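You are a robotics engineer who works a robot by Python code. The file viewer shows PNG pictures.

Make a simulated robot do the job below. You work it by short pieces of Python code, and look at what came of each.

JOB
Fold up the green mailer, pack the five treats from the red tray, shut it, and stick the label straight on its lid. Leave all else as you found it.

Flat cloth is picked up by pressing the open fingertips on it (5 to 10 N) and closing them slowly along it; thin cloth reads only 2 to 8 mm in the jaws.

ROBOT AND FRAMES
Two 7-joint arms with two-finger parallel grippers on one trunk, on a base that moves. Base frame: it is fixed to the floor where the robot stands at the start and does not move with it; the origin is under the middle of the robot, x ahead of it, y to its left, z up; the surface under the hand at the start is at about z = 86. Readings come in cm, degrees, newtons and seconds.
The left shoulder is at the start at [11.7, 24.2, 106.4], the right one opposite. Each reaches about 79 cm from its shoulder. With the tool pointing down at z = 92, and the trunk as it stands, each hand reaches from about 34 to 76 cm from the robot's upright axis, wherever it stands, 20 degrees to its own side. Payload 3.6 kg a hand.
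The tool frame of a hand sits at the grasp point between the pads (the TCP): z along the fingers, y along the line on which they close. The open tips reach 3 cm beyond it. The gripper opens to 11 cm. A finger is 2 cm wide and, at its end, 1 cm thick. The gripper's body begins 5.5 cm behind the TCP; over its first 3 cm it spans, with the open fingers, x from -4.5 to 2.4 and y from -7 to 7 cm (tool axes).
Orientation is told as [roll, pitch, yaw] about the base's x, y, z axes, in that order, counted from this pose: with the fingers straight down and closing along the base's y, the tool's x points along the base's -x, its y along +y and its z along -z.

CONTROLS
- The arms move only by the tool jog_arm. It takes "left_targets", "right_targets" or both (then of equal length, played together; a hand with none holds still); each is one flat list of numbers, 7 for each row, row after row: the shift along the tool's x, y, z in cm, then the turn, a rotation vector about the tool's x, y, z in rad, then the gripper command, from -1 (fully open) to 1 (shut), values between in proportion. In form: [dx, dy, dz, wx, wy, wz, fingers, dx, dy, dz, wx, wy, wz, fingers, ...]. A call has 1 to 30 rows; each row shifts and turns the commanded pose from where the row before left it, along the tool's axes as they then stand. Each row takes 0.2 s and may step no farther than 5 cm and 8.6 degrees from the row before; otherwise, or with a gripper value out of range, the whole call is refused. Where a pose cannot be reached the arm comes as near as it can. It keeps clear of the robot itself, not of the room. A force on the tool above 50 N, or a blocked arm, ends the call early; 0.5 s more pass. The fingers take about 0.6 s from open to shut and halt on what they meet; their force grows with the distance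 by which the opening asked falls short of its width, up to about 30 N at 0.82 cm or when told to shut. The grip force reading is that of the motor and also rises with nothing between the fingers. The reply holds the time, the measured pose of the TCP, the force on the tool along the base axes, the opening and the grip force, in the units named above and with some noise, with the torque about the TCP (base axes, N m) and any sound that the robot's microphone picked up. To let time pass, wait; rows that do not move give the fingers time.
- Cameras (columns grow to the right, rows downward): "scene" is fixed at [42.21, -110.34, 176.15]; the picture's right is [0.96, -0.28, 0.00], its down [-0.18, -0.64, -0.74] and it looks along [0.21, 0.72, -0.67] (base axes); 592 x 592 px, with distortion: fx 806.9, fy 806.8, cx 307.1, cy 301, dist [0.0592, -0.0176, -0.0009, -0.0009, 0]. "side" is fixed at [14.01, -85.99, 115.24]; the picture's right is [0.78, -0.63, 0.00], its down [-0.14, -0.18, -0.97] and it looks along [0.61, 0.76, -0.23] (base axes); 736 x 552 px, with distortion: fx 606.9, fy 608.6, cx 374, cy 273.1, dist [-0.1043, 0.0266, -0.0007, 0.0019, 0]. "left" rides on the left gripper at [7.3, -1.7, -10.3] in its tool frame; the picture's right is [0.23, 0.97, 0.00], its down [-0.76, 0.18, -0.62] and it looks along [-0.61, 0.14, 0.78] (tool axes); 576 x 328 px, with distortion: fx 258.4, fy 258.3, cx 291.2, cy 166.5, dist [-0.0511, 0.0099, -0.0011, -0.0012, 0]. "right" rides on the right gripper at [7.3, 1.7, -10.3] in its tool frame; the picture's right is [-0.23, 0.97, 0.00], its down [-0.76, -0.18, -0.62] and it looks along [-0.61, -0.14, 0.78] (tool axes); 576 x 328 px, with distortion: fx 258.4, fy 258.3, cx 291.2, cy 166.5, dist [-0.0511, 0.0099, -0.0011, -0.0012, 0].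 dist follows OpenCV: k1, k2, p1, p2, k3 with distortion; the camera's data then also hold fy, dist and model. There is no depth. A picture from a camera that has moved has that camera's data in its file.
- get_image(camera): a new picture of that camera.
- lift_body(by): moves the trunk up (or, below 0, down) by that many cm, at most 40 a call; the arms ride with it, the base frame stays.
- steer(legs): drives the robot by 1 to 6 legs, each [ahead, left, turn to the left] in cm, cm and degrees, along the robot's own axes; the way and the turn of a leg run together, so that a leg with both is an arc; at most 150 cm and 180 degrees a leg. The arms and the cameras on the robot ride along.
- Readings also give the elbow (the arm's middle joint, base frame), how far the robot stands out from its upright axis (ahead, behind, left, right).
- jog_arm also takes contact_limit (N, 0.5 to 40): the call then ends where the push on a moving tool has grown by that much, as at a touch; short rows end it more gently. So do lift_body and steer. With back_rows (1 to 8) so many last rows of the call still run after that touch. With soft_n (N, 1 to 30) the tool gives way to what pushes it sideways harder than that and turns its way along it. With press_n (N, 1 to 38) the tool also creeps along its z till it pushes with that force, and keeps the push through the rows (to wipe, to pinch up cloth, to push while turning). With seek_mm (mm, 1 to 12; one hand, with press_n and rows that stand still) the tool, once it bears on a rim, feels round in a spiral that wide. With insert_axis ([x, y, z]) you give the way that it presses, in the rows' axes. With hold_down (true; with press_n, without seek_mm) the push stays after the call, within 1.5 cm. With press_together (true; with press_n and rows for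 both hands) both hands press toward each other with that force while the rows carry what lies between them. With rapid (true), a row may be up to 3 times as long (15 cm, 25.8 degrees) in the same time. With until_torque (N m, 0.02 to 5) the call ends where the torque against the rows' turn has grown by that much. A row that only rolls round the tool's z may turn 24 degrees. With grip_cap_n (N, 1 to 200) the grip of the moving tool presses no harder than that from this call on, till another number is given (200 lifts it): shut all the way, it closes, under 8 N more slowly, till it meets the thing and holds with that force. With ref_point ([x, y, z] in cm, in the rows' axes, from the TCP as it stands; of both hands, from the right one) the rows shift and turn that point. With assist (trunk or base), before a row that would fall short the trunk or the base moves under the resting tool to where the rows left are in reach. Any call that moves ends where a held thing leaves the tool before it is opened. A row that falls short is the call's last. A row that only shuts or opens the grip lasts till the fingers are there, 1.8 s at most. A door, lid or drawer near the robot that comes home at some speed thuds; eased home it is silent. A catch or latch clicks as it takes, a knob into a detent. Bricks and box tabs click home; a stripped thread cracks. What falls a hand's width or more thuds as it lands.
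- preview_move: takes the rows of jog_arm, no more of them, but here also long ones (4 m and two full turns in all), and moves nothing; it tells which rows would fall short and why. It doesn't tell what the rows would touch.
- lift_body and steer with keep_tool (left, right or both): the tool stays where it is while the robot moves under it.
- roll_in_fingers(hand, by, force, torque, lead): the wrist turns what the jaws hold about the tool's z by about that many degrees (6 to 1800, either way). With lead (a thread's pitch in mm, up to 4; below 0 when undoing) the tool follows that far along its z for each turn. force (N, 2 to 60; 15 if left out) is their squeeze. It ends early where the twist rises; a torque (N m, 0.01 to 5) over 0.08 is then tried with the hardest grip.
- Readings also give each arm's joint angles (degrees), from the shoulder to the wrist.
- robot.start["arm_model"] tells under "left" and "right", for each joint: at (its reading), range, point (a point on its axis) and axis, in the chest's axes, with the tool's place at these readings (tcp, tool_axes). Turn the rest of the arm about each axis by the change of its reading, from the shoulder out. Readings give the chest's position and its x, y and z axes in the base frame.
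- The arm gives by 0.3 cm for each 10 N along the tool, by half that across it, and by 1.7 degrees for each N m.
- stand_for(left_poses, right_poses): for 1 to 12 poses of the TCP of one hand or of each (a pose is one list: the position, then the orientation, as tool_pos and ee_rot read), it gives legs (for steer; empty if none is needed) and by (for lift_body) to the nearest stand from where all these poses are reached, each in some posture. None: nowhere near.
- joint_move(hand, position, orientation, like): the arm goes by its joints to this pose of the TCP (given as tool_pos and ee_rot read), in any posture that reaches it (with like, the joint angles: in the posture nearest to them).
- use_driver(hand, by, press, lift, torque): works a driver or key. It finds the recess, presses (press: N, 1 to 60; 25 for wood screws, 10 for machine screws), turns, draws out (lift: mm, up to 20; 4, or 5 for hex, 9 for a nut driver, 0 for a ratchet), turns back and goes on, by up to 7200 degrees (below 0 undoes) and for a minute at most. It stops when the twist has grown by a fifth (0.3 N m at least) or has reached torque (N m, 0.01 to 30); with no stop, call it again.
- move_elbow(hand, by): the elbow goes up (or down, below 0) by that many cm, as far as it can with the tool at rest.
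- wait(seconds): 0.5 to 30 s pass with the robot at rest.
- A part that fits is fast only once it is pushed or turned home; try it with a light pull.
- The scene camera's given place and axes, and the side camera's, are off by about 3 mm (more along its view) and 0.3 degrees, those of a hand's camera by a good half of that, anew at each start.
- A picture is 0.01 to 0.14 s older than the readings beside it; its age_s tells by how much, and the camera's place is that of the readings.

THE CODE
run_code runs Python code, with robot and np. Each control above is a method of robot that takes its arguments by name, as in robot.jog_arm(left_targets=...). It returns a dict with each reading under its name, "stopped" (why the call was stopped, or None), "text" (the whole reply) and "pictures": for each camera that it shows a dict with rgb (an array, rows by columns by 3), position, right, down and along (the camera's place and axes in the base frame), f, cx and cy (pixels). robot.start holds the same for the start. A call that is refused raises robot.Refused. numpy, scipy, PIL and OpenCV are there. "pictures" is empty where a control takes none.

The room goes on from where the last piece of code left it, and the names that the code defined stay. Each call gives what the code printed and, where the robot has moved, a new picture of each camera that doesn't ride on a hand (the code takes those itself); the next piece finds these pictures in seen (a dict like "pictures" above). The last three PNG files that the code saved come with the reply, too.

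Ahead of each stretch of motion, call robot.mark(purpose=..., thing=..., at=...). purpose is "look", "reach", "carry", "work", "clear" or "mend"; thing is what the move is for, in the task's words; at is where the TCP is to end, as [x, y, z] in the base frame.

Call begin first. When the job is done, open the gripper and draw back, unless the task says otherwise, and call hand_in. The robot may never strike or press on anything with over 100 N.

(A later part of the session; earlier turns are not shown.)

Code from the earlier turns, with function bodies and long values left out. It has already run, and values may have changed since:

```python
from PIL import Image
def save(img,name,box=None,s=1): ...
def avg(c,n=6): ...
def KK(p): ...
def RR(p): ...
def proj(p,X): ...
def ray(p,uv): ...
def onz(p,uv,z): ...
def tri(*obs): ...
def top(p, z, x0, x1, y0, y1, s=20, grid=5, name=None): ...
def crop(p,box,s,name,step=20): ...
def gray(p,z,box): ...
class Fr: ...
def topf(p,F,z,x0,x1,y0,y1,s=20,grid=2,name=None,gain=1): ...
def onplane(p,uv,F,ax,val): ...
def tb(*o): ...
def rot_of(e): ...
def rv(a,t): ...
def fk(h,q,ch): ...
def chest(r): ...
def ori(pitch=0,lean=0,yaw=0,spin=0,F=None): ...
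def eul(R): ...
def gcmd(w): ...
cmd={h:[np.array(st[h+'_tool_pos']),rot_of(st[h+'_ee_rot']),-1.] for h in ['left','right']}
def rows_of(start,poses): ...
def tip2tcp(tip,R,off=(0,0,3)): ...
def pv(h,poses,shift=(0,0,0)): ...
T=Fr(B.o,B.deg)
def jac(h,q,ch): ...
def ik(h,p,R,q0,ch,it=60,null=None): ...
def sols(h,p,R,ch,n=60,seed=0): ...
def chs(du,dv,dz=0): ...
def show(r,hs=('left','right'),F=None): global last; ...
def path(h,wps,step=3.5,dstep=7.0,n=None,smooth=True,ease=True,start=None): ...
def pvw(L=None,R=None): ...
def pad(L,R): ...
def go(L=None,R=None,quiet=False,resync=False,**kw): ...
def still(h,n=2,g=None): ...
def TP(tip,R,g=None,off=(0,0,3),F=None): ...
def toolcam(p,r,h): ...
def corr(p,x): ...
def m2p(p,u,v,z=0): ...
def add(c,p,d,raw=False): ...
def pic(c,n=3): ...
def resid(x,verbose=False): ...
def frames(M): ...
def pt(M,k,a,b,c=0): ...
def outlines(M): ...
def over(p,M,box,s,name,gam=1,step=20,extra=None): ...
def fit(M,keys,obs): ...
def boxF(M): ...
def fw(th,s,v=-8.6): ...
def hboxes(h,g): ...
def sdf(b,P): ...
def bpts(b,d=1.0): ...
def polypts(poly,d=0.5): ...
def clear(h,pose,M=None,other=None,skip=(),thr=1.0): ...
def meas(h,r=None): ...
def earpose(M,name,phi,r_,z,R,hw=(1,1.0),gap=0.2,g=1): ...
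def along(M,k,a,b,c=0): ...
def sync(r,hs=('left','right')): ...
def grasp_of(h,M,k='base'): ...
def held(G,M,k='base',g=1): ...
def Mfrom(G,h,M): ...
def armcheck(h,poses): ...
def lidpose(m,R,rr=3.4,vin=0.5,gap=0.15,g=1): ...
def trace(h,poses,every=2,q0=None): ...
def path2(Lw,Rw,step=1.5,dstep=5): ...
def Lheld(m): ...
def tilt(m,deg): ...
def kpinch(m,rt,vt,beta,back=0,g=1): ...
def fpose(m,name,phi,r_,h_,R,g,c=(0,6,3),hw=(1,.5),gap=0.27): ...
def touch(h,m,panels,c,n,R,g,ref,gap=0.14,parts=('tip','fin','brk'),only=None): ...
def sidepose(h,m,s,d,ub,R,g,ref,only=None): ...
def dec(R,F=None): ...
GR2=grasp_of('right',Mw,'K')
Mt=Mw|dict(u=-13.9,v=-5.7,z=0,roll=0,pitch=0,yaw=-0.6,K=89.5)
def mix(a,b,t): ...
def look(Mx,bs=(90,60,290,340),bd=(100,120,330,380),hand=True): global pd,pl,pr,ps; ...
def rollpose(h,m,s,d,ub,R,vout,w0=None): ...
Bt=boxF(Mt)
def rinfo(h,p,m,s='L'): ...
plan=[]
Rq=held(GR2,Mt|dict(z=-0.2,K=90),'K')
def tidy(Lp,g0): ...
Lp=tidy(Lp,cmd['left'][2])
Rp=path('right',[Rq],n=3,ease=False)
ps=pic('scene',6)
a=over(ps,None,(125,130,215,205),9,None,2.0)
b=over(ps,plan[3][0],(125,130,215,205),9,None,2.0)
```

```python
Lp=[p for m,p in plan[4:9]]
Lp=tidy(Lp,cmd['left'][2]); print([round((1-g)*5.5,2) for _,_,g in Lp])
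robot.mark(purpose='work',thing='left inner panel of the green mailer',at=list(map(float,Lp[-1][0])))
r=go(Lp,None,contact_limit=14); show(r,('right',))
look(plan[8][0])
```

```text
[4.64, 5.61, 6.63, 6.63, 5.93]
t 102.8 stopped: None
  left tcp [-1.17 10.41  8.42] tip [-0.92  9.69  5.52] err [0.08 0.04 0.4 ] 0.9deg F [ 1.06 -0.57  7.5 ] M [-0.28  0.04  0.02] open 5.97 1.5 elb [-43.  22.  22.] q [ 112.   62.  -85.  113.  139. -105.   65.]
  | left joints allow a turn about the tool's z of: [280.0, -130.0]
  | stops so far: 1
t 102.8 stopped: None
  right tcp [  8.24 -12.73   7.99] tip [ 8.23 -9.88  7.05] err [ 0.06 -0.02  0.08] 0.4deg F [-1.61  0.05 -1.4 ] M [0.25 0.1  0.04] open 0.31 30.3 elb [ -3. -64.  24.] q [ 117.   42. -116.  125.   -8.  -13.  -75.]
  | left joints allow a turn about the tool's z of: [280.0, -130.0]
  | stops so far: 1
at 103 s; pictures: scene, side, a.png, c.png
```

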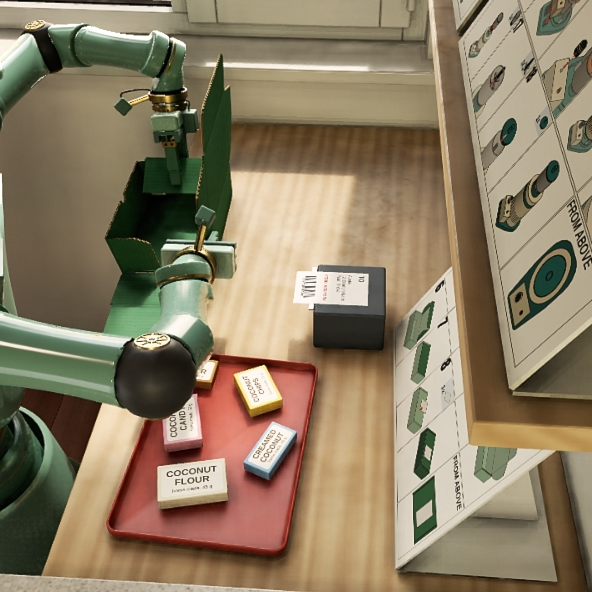

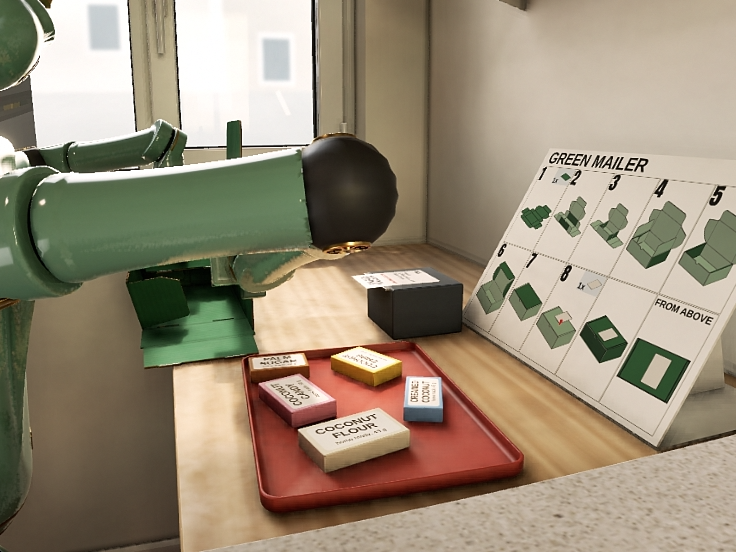

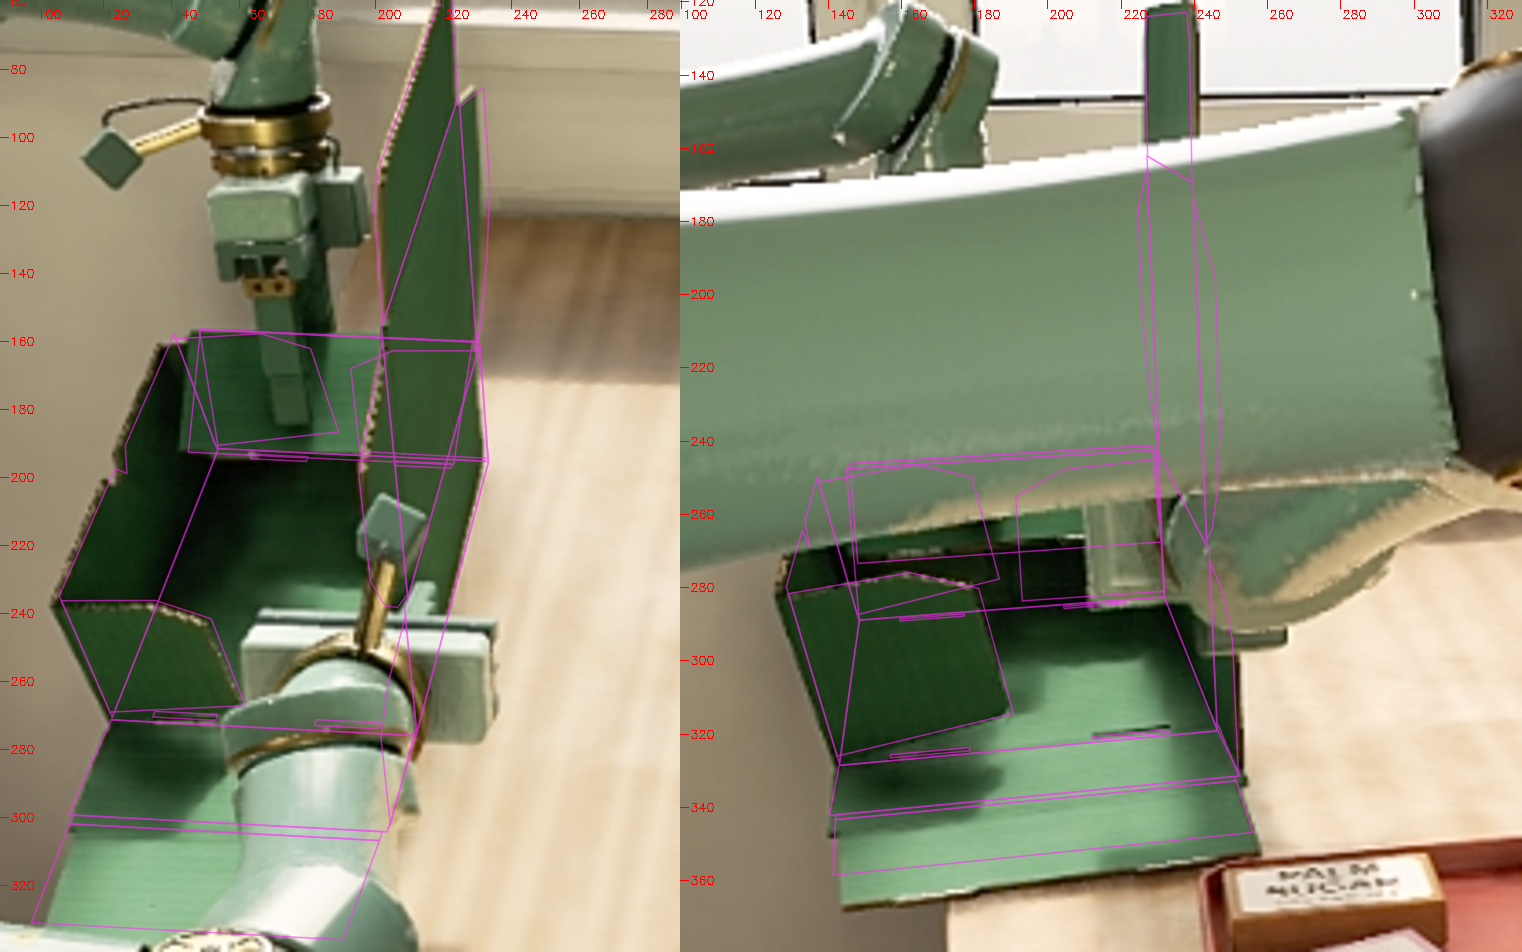

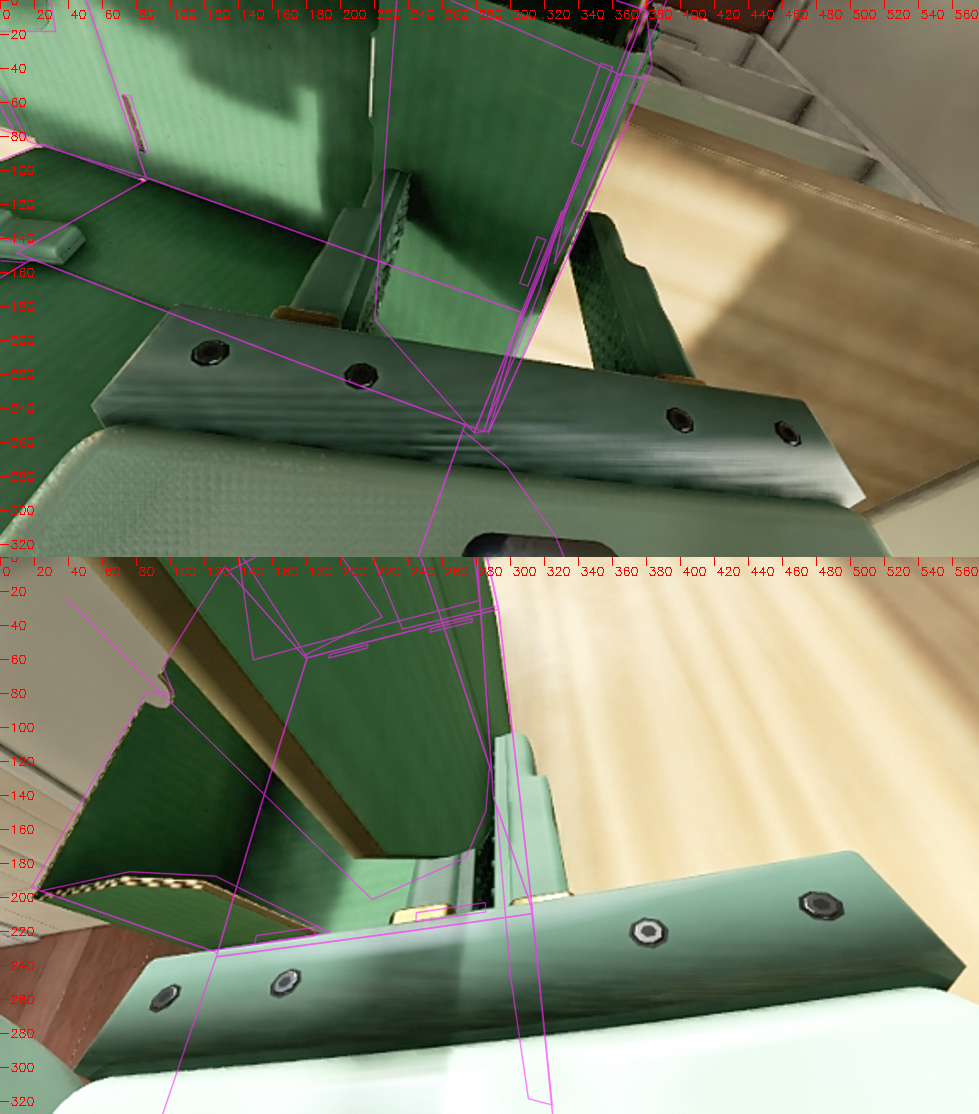

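```python
plan2=[]
for psi,ln,vo in [(132,-11,12.45),(145,-8,12.45),(157,-5,12.45),(168,-2,12.42),(178,0,12.4)]:
    m=Mt|dict(WL=90,SL=psi/2,IL=psi/2,eFL=90,eKL=90); p=rollpose('left',m,'L',5.5,-1.5,ori(5,ln,0,F=Bt),vo); plan2.append((m,p))
Lp=[p for m,p in plan2]; print([round((1-g)*5.5,2) for _,_,g in Lp])
pe=Lp[-1]; pe=(pe[0]+Bt.R@np.array([0,0.12,0]),pe[1],1.0)
robot.mark(purpose='work',thing='left inner panel of the green mailer',at=list(map(float,pe[0])))
r=go(Lp+[pe,pe],None,contact_limit=16); show(r,('right',))
look(plan2[-1][0])
```

```text
[5.17, 4.22, 3.21, 2.17, 1.18]
t 104.2 stopped: stopped in row 2 (left hand): the force on the tool changed by as much as was asked; the commanded pose now lies on the row's line, as far along as the tool got
  left tcp [-1.19 10.65  8.14] tip [-0.93 10.07  5.21] err [ 0.05 -1.39  2.58] 11.2deg F [-0.95  5.19  3.2 ] M [-0.14  0.09  0.1 ] open 4.76 17.8 elb [-43.  22.  23.] q [ 114.   62.  -87.  114.  137. -105.   66.]
  | left joints allow a turn about the tool's z of: [280.0, -130.0]
  | stops so far: 1
  | stopped in row 2 (left hand): the force on the tool changed by as much as was asked; the commanded pose now lies on the row's line, as far along as the tool got
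t 104.2 stopped: stopped in row 2 (left hand): the force on the tool changed by as much as was asked; the commanded pose now lies on the row's line, as far along as the tool got
  right tcp [  8.23 -12.74   7.97] tip [ 8.22 -9.89  7.02] err [ 0.05 -0.02  0.06] 0.3deg F [ 1.38 -5.78 -0.1 ] M [ 0.12 -0.03  0.05] open 0.31 29.9 elb [ -3. -64.  24.] q [ 118.   42. -117.  125.   -8.  -13.  -74.]
  | left joints allow a turn about the tool's z of: [280.0, -130.0]
  | stops so far: 1
  | stopped in row 2 (left hand): the force on the tool changed by as much as was asked; the commanded pose now lies on the row's line, as far along as the tool got
at 104 s; pictures: scene, side, a.png, c.png
```

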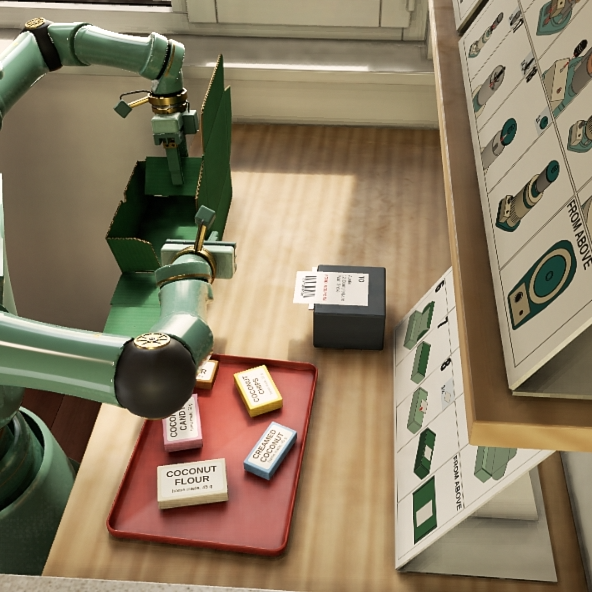

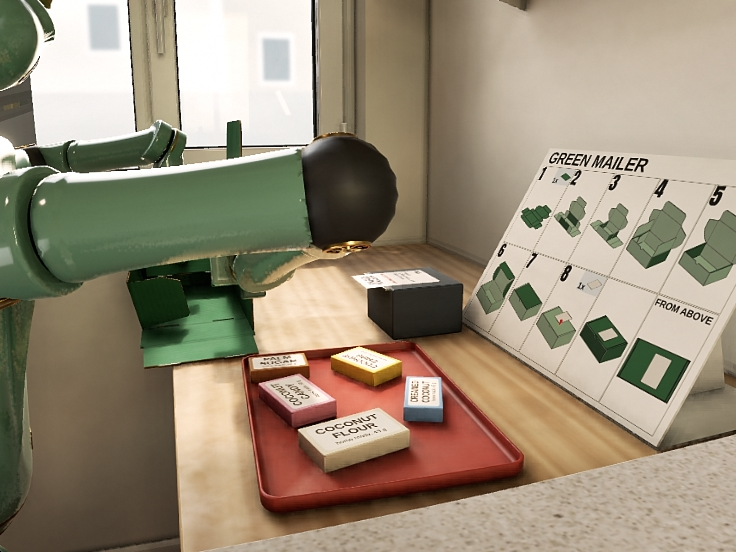

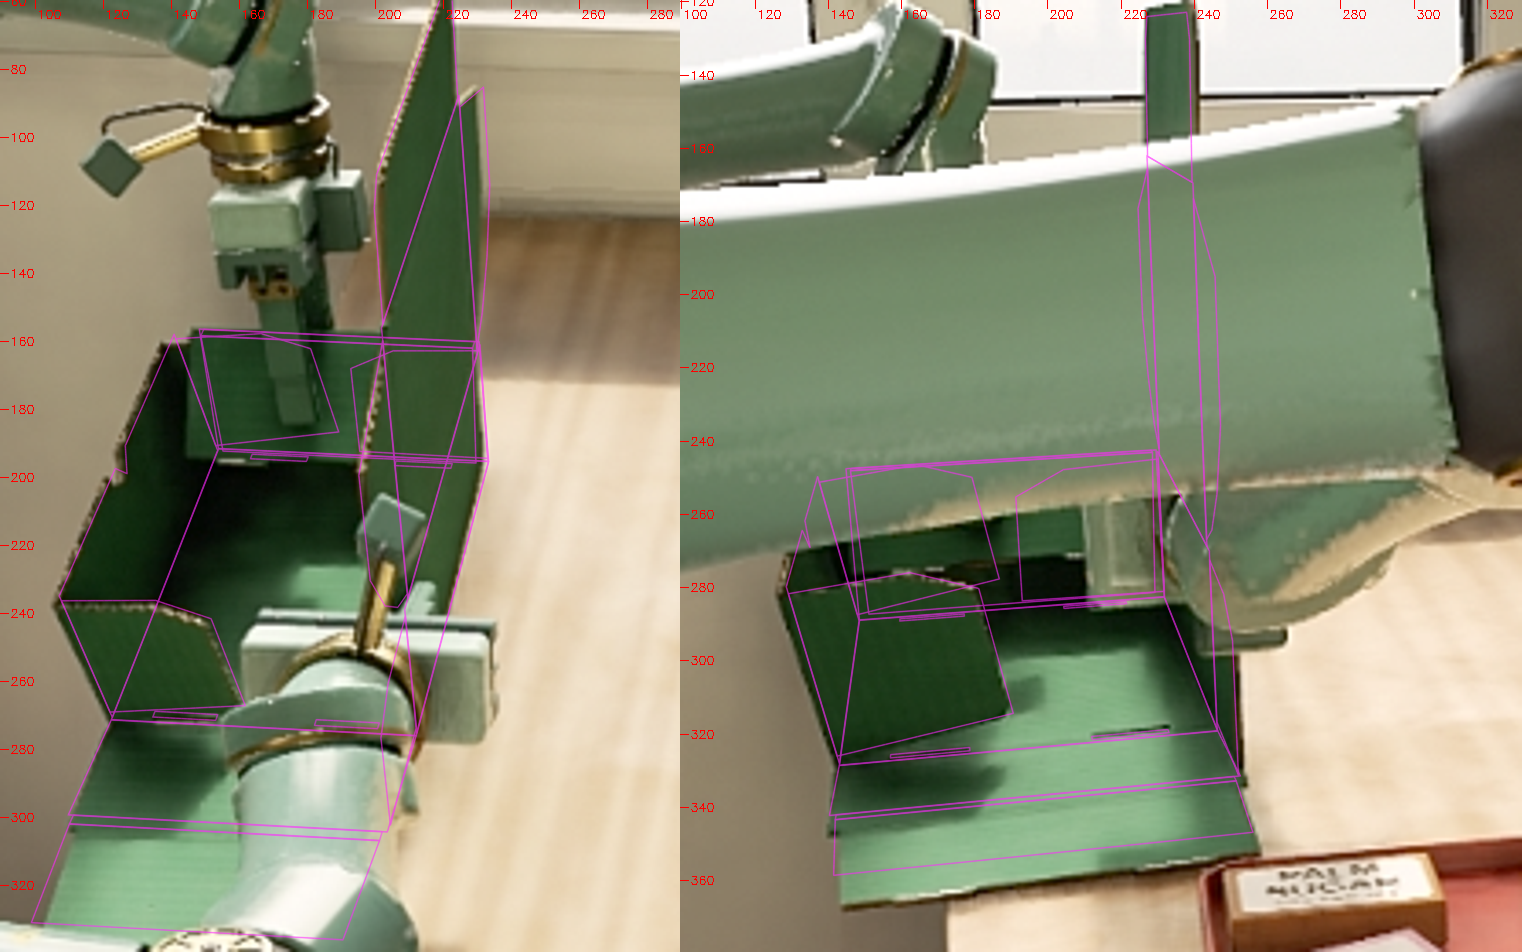

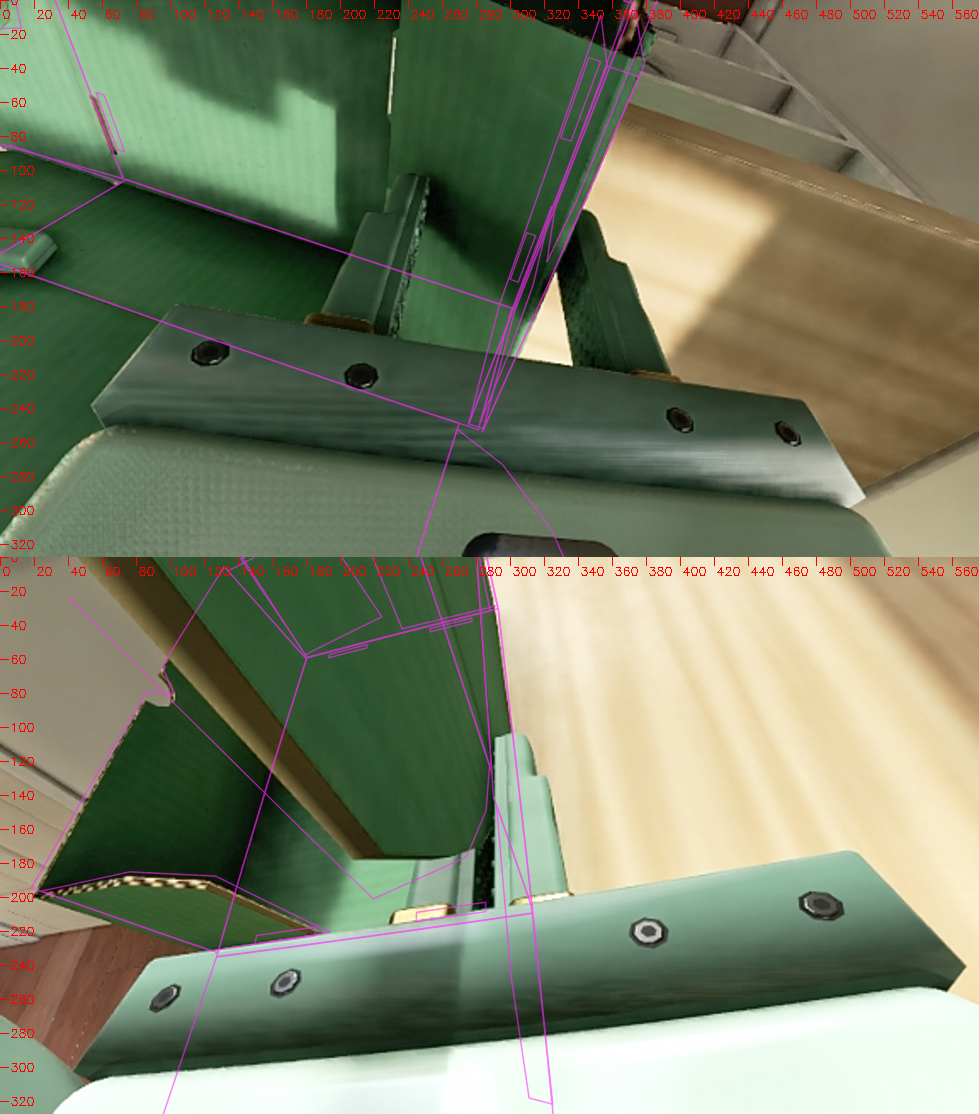

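```python
cmd['left'][2]=gcmd(4.76)
plan2=[]
for psi,ln,vo,d in [(134,-10,12.55,5.2),(143,-8,12.55,5.3),(152,-6,12.55,5.4),(161,-4,12.5,5.5),(170,-2,12.45,5.5),(178,0,12.4,5.5)]:
    m=Mt|dict(WL=90,SL=psi/2,IL=psi/2,eFL=90,eKL=90); p=rollpose('left',m,'L',d,-1.5,ori(5,ln,0,F=Bt),vo); plan2.append((m,p))
P=[p for m,p in plan2]; pe=(P[-1][0]+Bt.R@np.array([0,0.12,0]),P[-1][1],1.0)
G=[cmd['left'][2]]+[max(p[2],cmd['left'][2]) for p in P]+[1.0,1.0]
Lp=tidy([(p[0],p[1],g) for p,g in zip(P+[pe,pe,pe],G)],cmd['left'][2]); print([round((1-g)*5.5,2) for _,_,g in Lp])
robot.mark(purpose='work',thing='left inner panel of the green mailer',at=list(map(float,pe[0])))
r=go(Lp,None); show(r,('right',))
look(plan2[-1][0])
```

```text
[4.76, 4.76, 4.35, 3.7, 2.9, 2.01, 1.18, 0.0, 0.0]
t 106.6 stopped: None
  left tcp [-1.19 11.2   6.63] tip [-0.89 11.12  3.65] err [ 0.05 -0.84  1.07] 1.7deg F [  3.98 -17.18  22.5 ] M [-0.68 -0.06  0.32] open 3.35 24.8 elb [-42.  21.  23.] q [ 114.   60.  -90.  118.  129. -108.   71.]
  | left joints allow a turn about the tool's z of: [280.0, -110.0]
  | stops so far: 1
t 106.6 stopped: None
  right tcp [  7.88 -12.41   7.83] tip [ 7.87 -9.56  6.88] err [-0.29  0.31 -0.08] 1.1deg F [-2.84 10.04 -3.2 ] M [-0.03  0.34 -0.18] open 0.32 30.0 elb [ -3. -63.  24.] q [ 118.   41. -117.  125.   -8.  -14.  -74.]
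  | left joints allow a turn about the tool's z of: [280.0, -110.0]
  | stops so far: 1
at 109 s; pictures: scene, side, a.png, c.png
```

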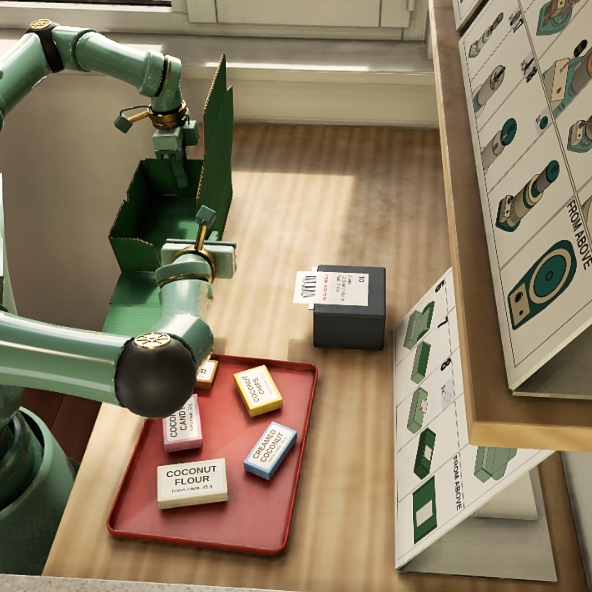

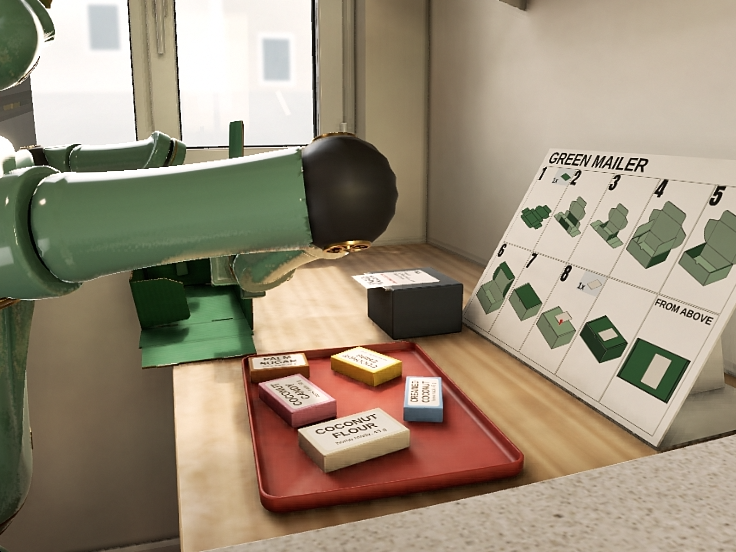

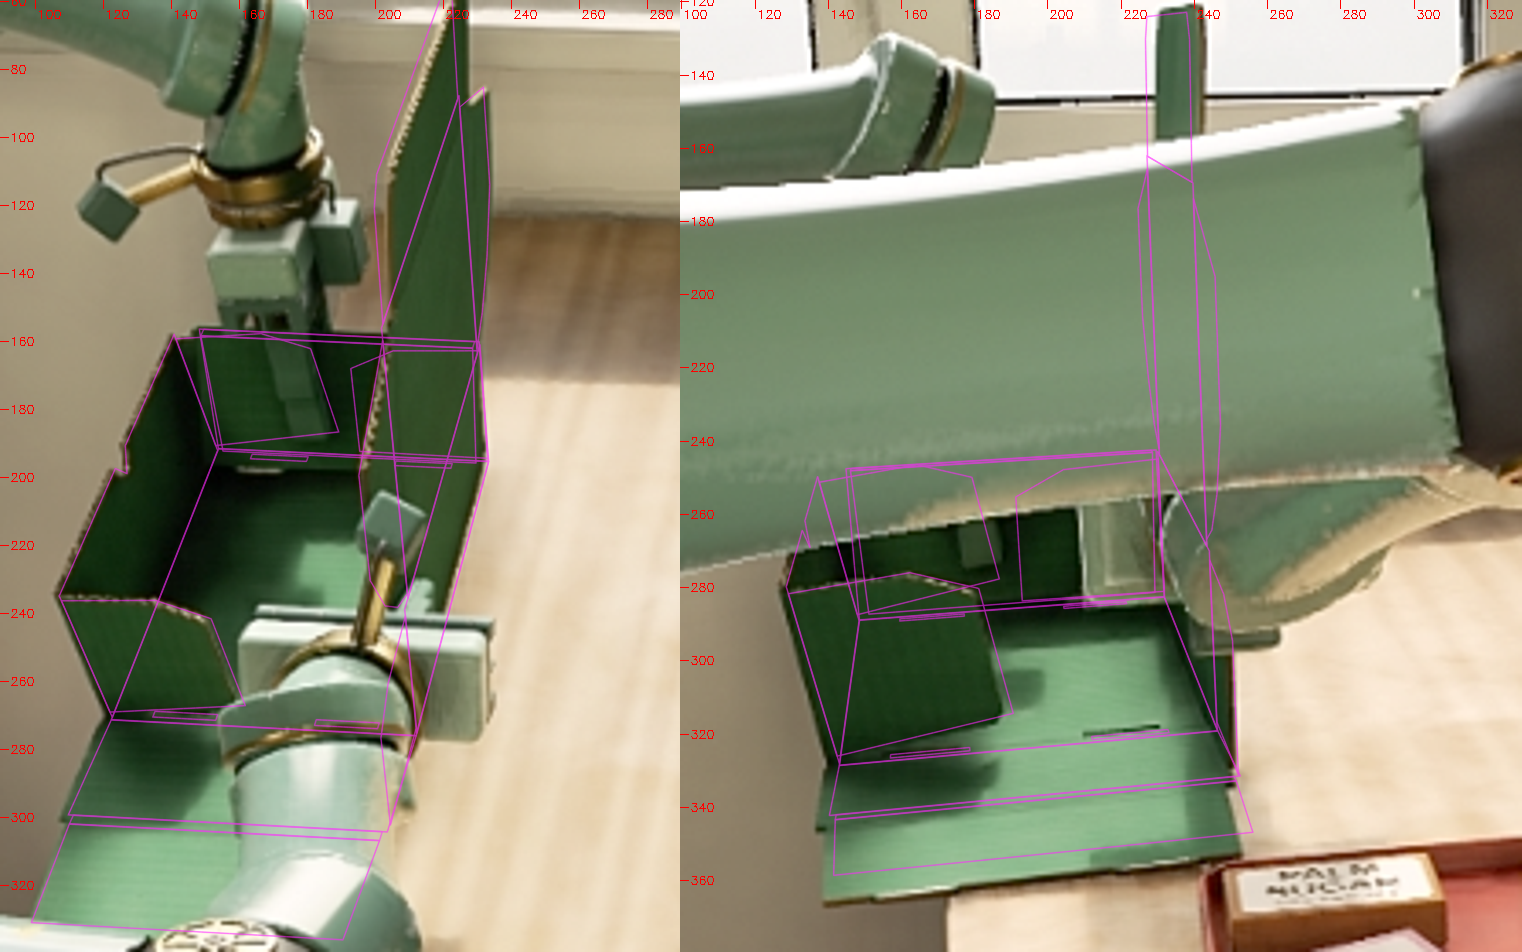

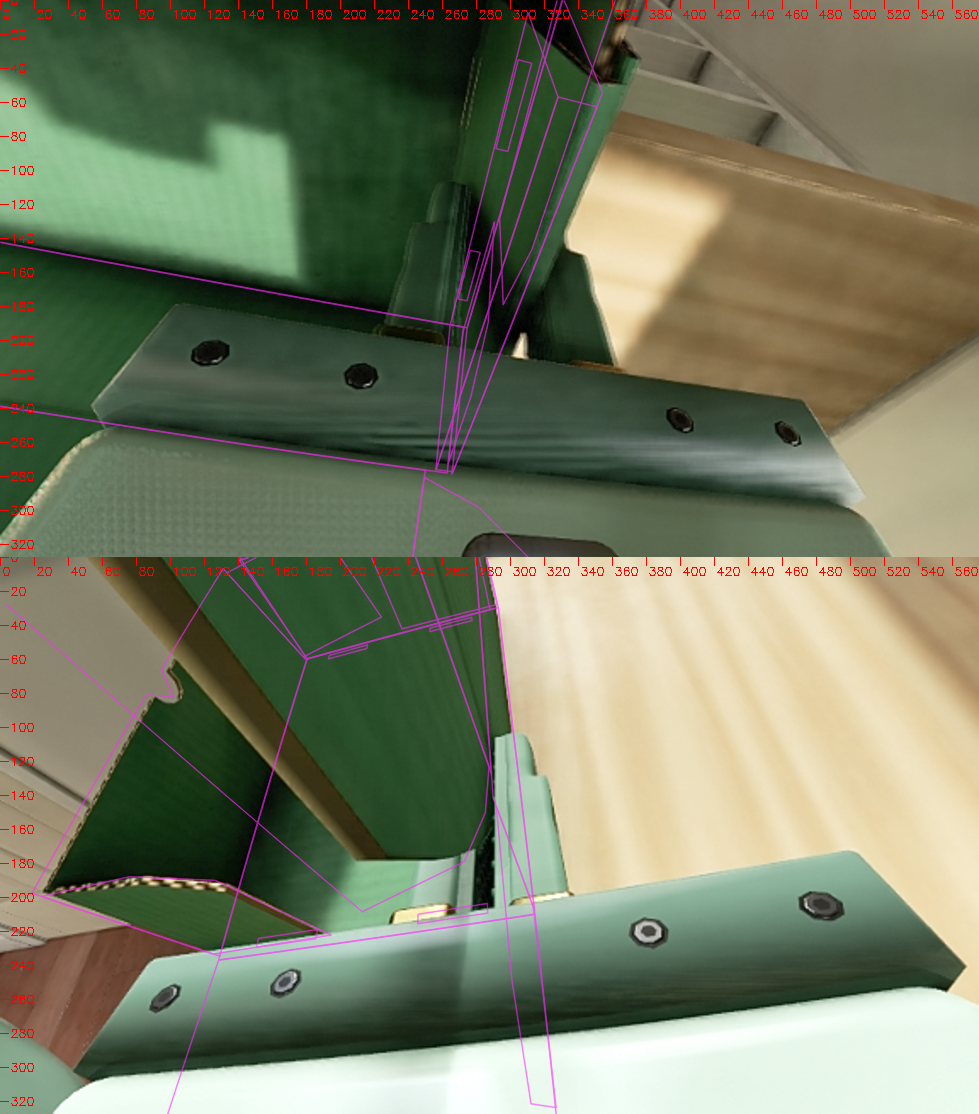

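```python
pl=pic('left',6); ps=pic('scene',6); pd=pic('side',6)
a=over(pl,None,(230,0,400,170),6,'a.png',2.4)
a=over(ps,None,(125,140,215,215),9,None,2.4); b=over(pd,None,(125,240,235,300),8,None,2.6)
Image.fromarray(a).save('b.png'); Image.fromarray(b).save('c.png')
```

```text
at 109 s; pictures: a.png, b.png, c.png
```

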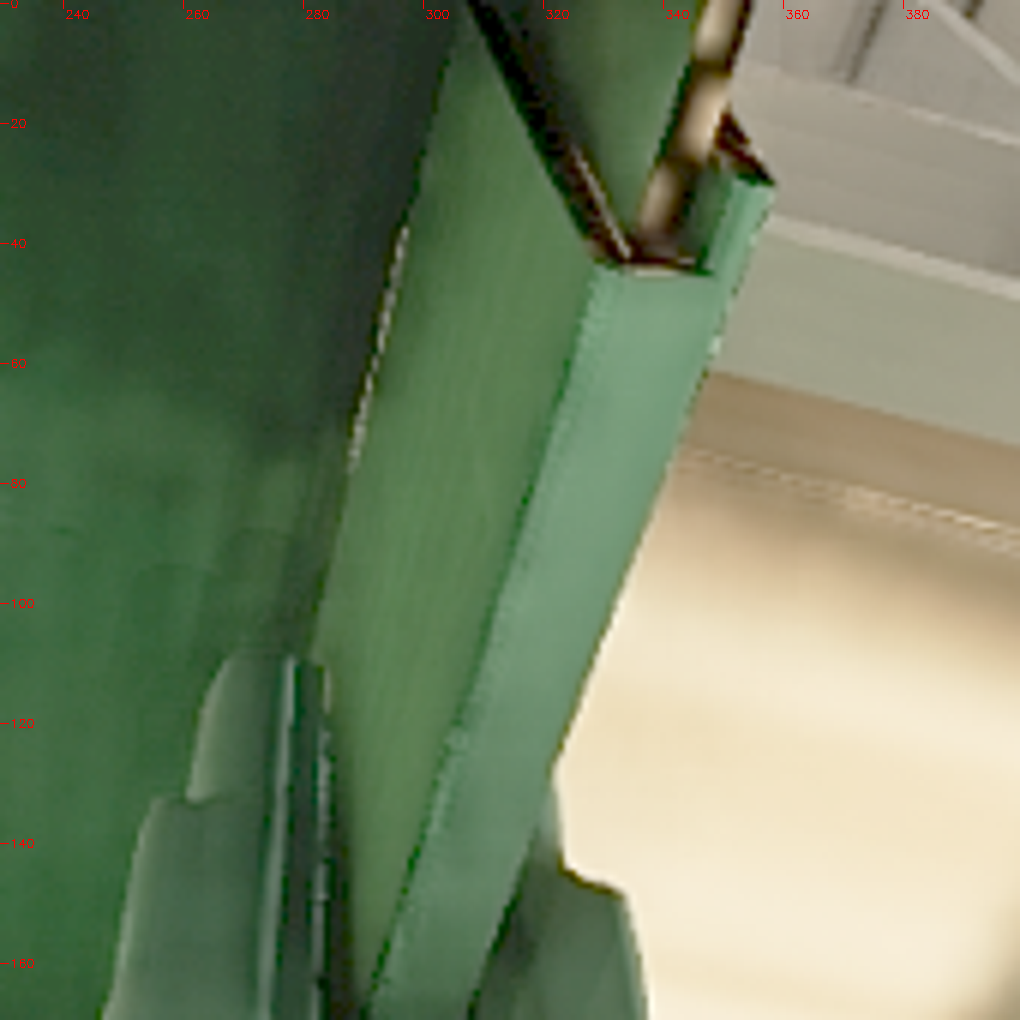

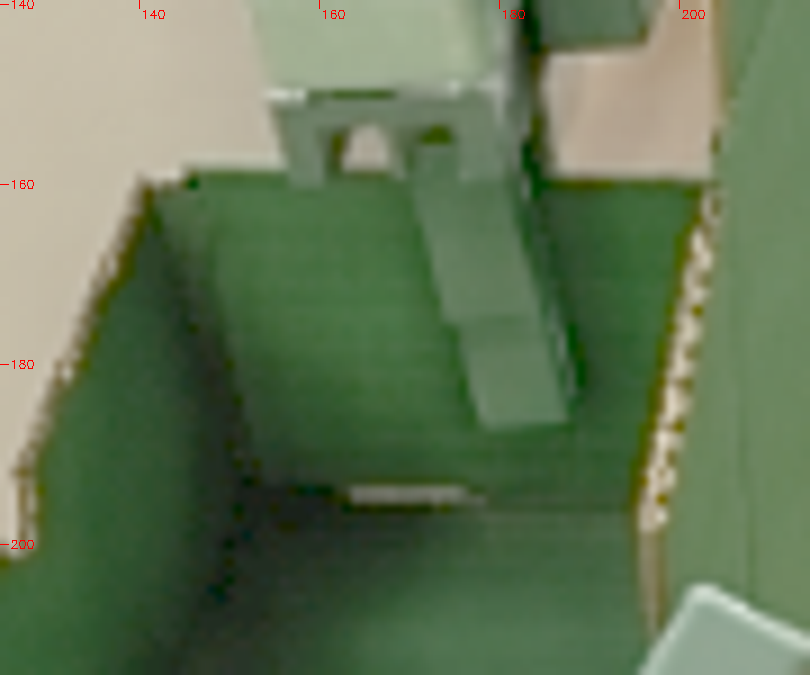

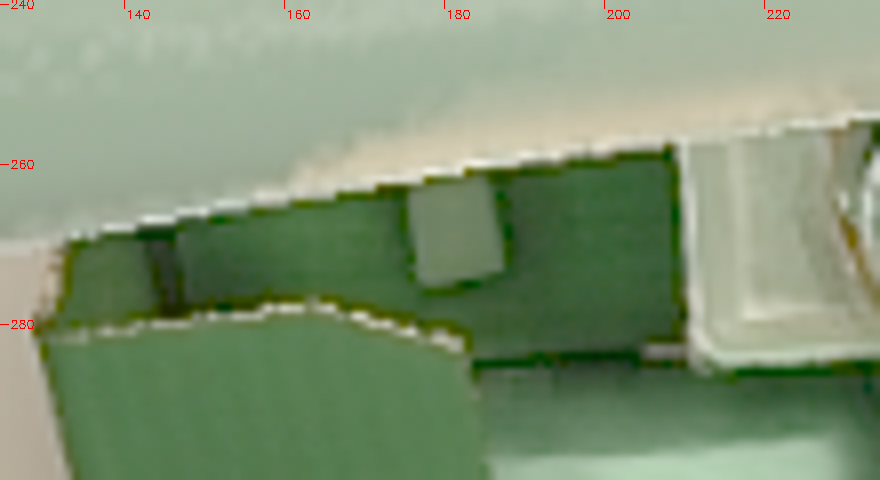

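```python
r=robot.wait(seconds=0.5); show(r)
m=plan2[-1][0]|dict(SL=80,IL=80)
pl=pic('left',4); ps=pic('scene',4)
print(T.l(pl['position']))
a=over(pl,m,(230,0,400,170),6,'a.png',2.4); over(ps,m,(125,140,215,215),9,'b.png',2.4)
```

```text
t 109.6 stopped: None
  left tcp [-1.21 12.04  5.86] tip [-0.92 12.04  2.87] err [ 0.03 -0.01  0.3 ] 0.5deg F [2.45 3.78 4.2 ] M [-0.03 -0.13  0.23] open 0.85 28.8 elb [-42.  21.  23.] q [ 113.   61.  -90.  118.  128. -108.   71.]
  right tcp [  8.08 -12.73   8.04] tip [ 8.08 -9.88  7.09] err [-0.09 -0.01  0.13] 0.7deg F [-0.79 -1.04  0.1 ] M [ 0.22  0.24 -0.06] open 0.31 30.0 elb [ -3. -64.  24.] q [ 118.   42. -117.  125.   -8.  -13.  -74.]
  | stops so far: 1
[-23.83   4.69  15.38]
at 110 s; pictures: scene, side, a.png, b.png
```

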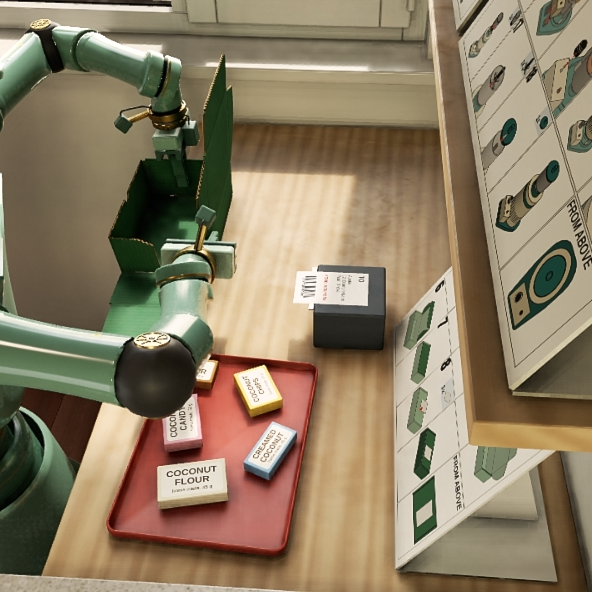

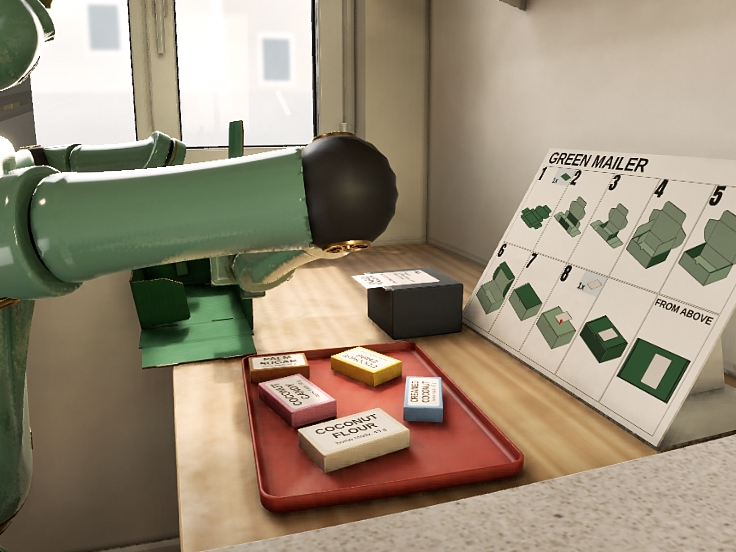

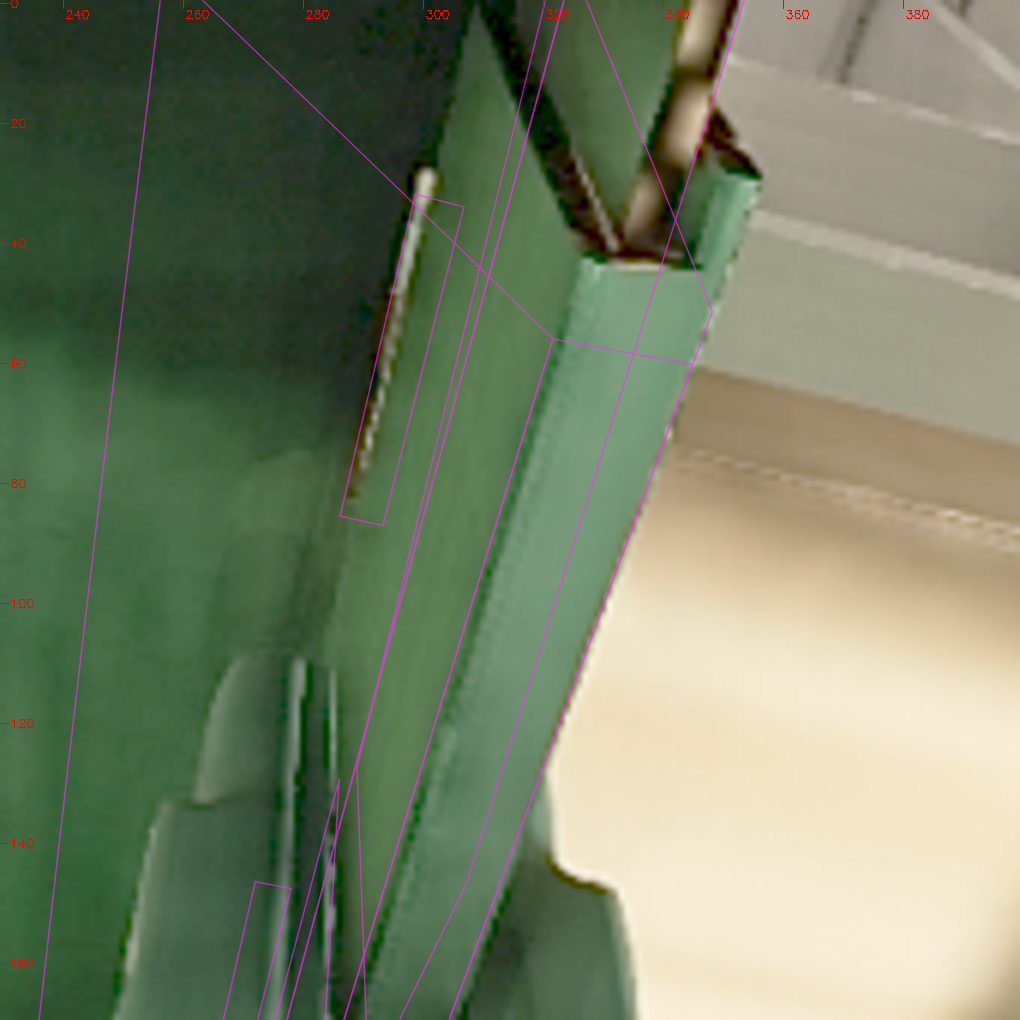

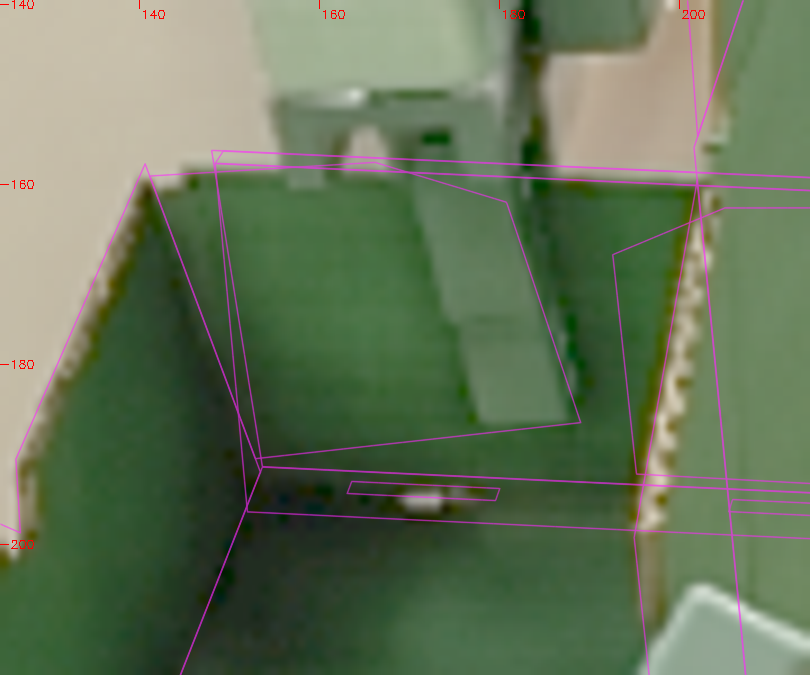

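```python
print(r['text']); print([k for k in r.keys()])
pl=pic('left',6); ps=pic('scene',6)
a=over(pl,None,(270,10,330,100),11,'a.png',2.6); over(ps,None,(145,180,205,210),16,'b.png',2.6)
```

```text
clock: 109.6
left_tool_pos: [55.0, 23.11, 91.96]
left_ee_rot: [0.1, -5.5, -21.0]
left_force: [3.6, 2.7, 4.2]
left_mean force: [1.52, 2.9, 4.5]
left_wrist_torque: [-0.07, -0.11, 0.23]
left_opening: 0.85
left_grip_force: 28.8
left_joint angles: [113.2, 60.6, -90.4, 117.8, 127.5, -108.5, 71.2]
left_elbow: [35.43, 46.45, 108.73]
right_tool_pos: [55.17, -3.34, 94.14]
right_ee_rot: [-1.6, 71.6, -111.8]
right_force: [-1.1, -0.7, 0.1]
right_mean force: [-0.68, -1.58, -0.15]
right_wrist_torque: [0.29, 0.15, -0.06]
right_opening: 0.31
right_grip_force: 30.0
right_joint angles: [117.6, 41.7, -116.7, 125.1, -8.0, -13.3, -74.3]
right_elbow: [42.4, -46.57, 110.48]
trunk travel left (down, up): [-18.3, 58.0]
robot x, y, heading: [6.05, -3.3, 0.2]
stands out: [53.3, 31.7, 56.4, 50.2]
chest position: [15.64, -3.52, 106.93]
chest axes: [[0.9623, -0.0005, -0.272], [0.0005, 1.0, 0.0001], [0.272, -0.0002, 0.9623]]
stops so far: 1
['stopped', 'text', 'clock', 'left_tool_pos', 'left_ee_rot', 'left_force', 'left_mean force', 'left_wrist_torque', 'left_opening', 'left_grip_force', 'left_joint angles', 'left_elbow', 'right_tool_pos', 'right_ee_rot', 'right_force', 'right_mean force', 'right_wrist_torque', 'right_opening', 'right_grip_force', 'right_joint angles', 'right_elbow', 'trunk travel left (down, up)', 'robot x, y, heading', 'stands out', 'chest position', 'chest axes', 'stops so far', 'pictures']
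at 110 s; pictures: a.png, b.png
```

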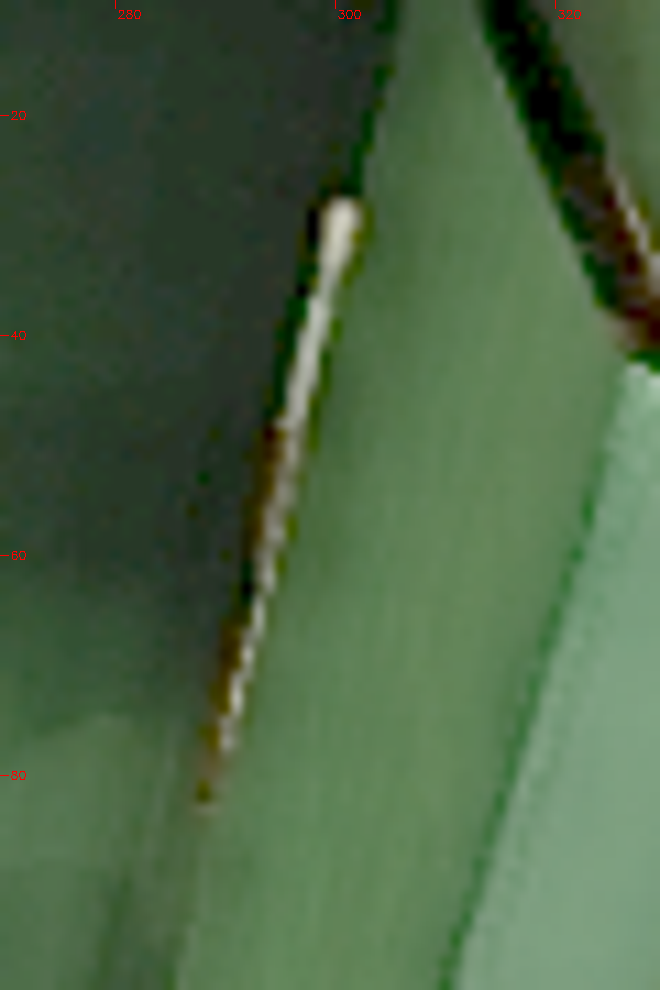

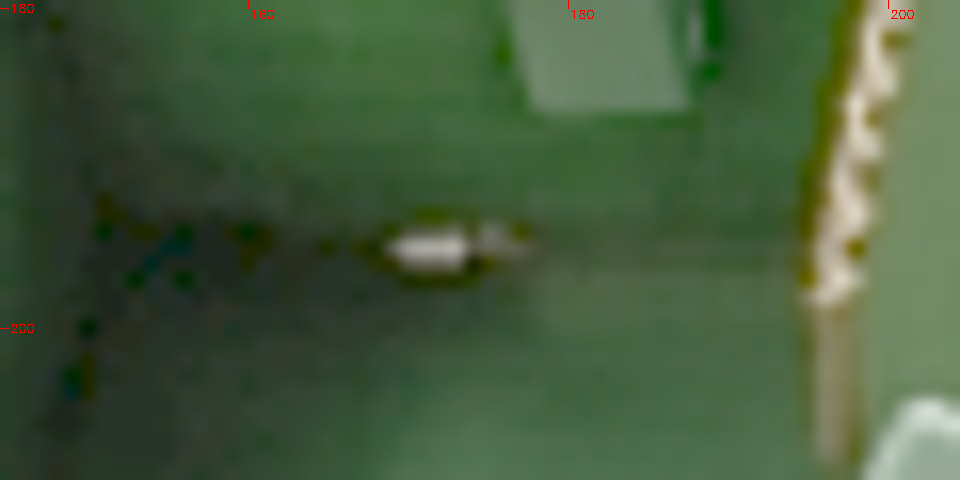

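```python
def heard(r):
    for l in r['text'].split('\n'):
        if any(k in l.lower() for k in ('sound','click','thud','heard','micro')): print('SOUND:',l)
_gi=robot.get_image
def avg(c,n=3):
    ps_=[]
    for i in range(n):
        r=robot.get_image(camera=c); heard(r); ps_.append(r['pictures'][c])
    p=dict(ps_[-1]); p['rgb']=np.mean([q['rgb'] for q in ps_],0).round().astype(np.uint8)
    return p,ps_
avg_new=avg
```

```text
at 110 s; pictures: none, as the robot has not moved
```

```python
def avg(c,n=6):
    ps_=[]
    for i in range(n):
        r=robot.get_image(camera=c); heard(r); ps_.append(r['pictures'][c])
    p=dict(ps_[-1]); p['rgb']=np.mean([q['rgb'].astype(float) for q in ps_],0).round().astype(np.uint8); return p
ps=pic('scene',5); pd=pic('side',5); pl=pic('left',4); pr=pic('right',4)
M1=Mt|dict(WL=90,SL=92,IL=88.5,eFL=90,eKL=90,F=82,K=89,WR=0,u=-14.05)
look(M1)
```

```text
at 110 s; pictures: a.png, c.png
```

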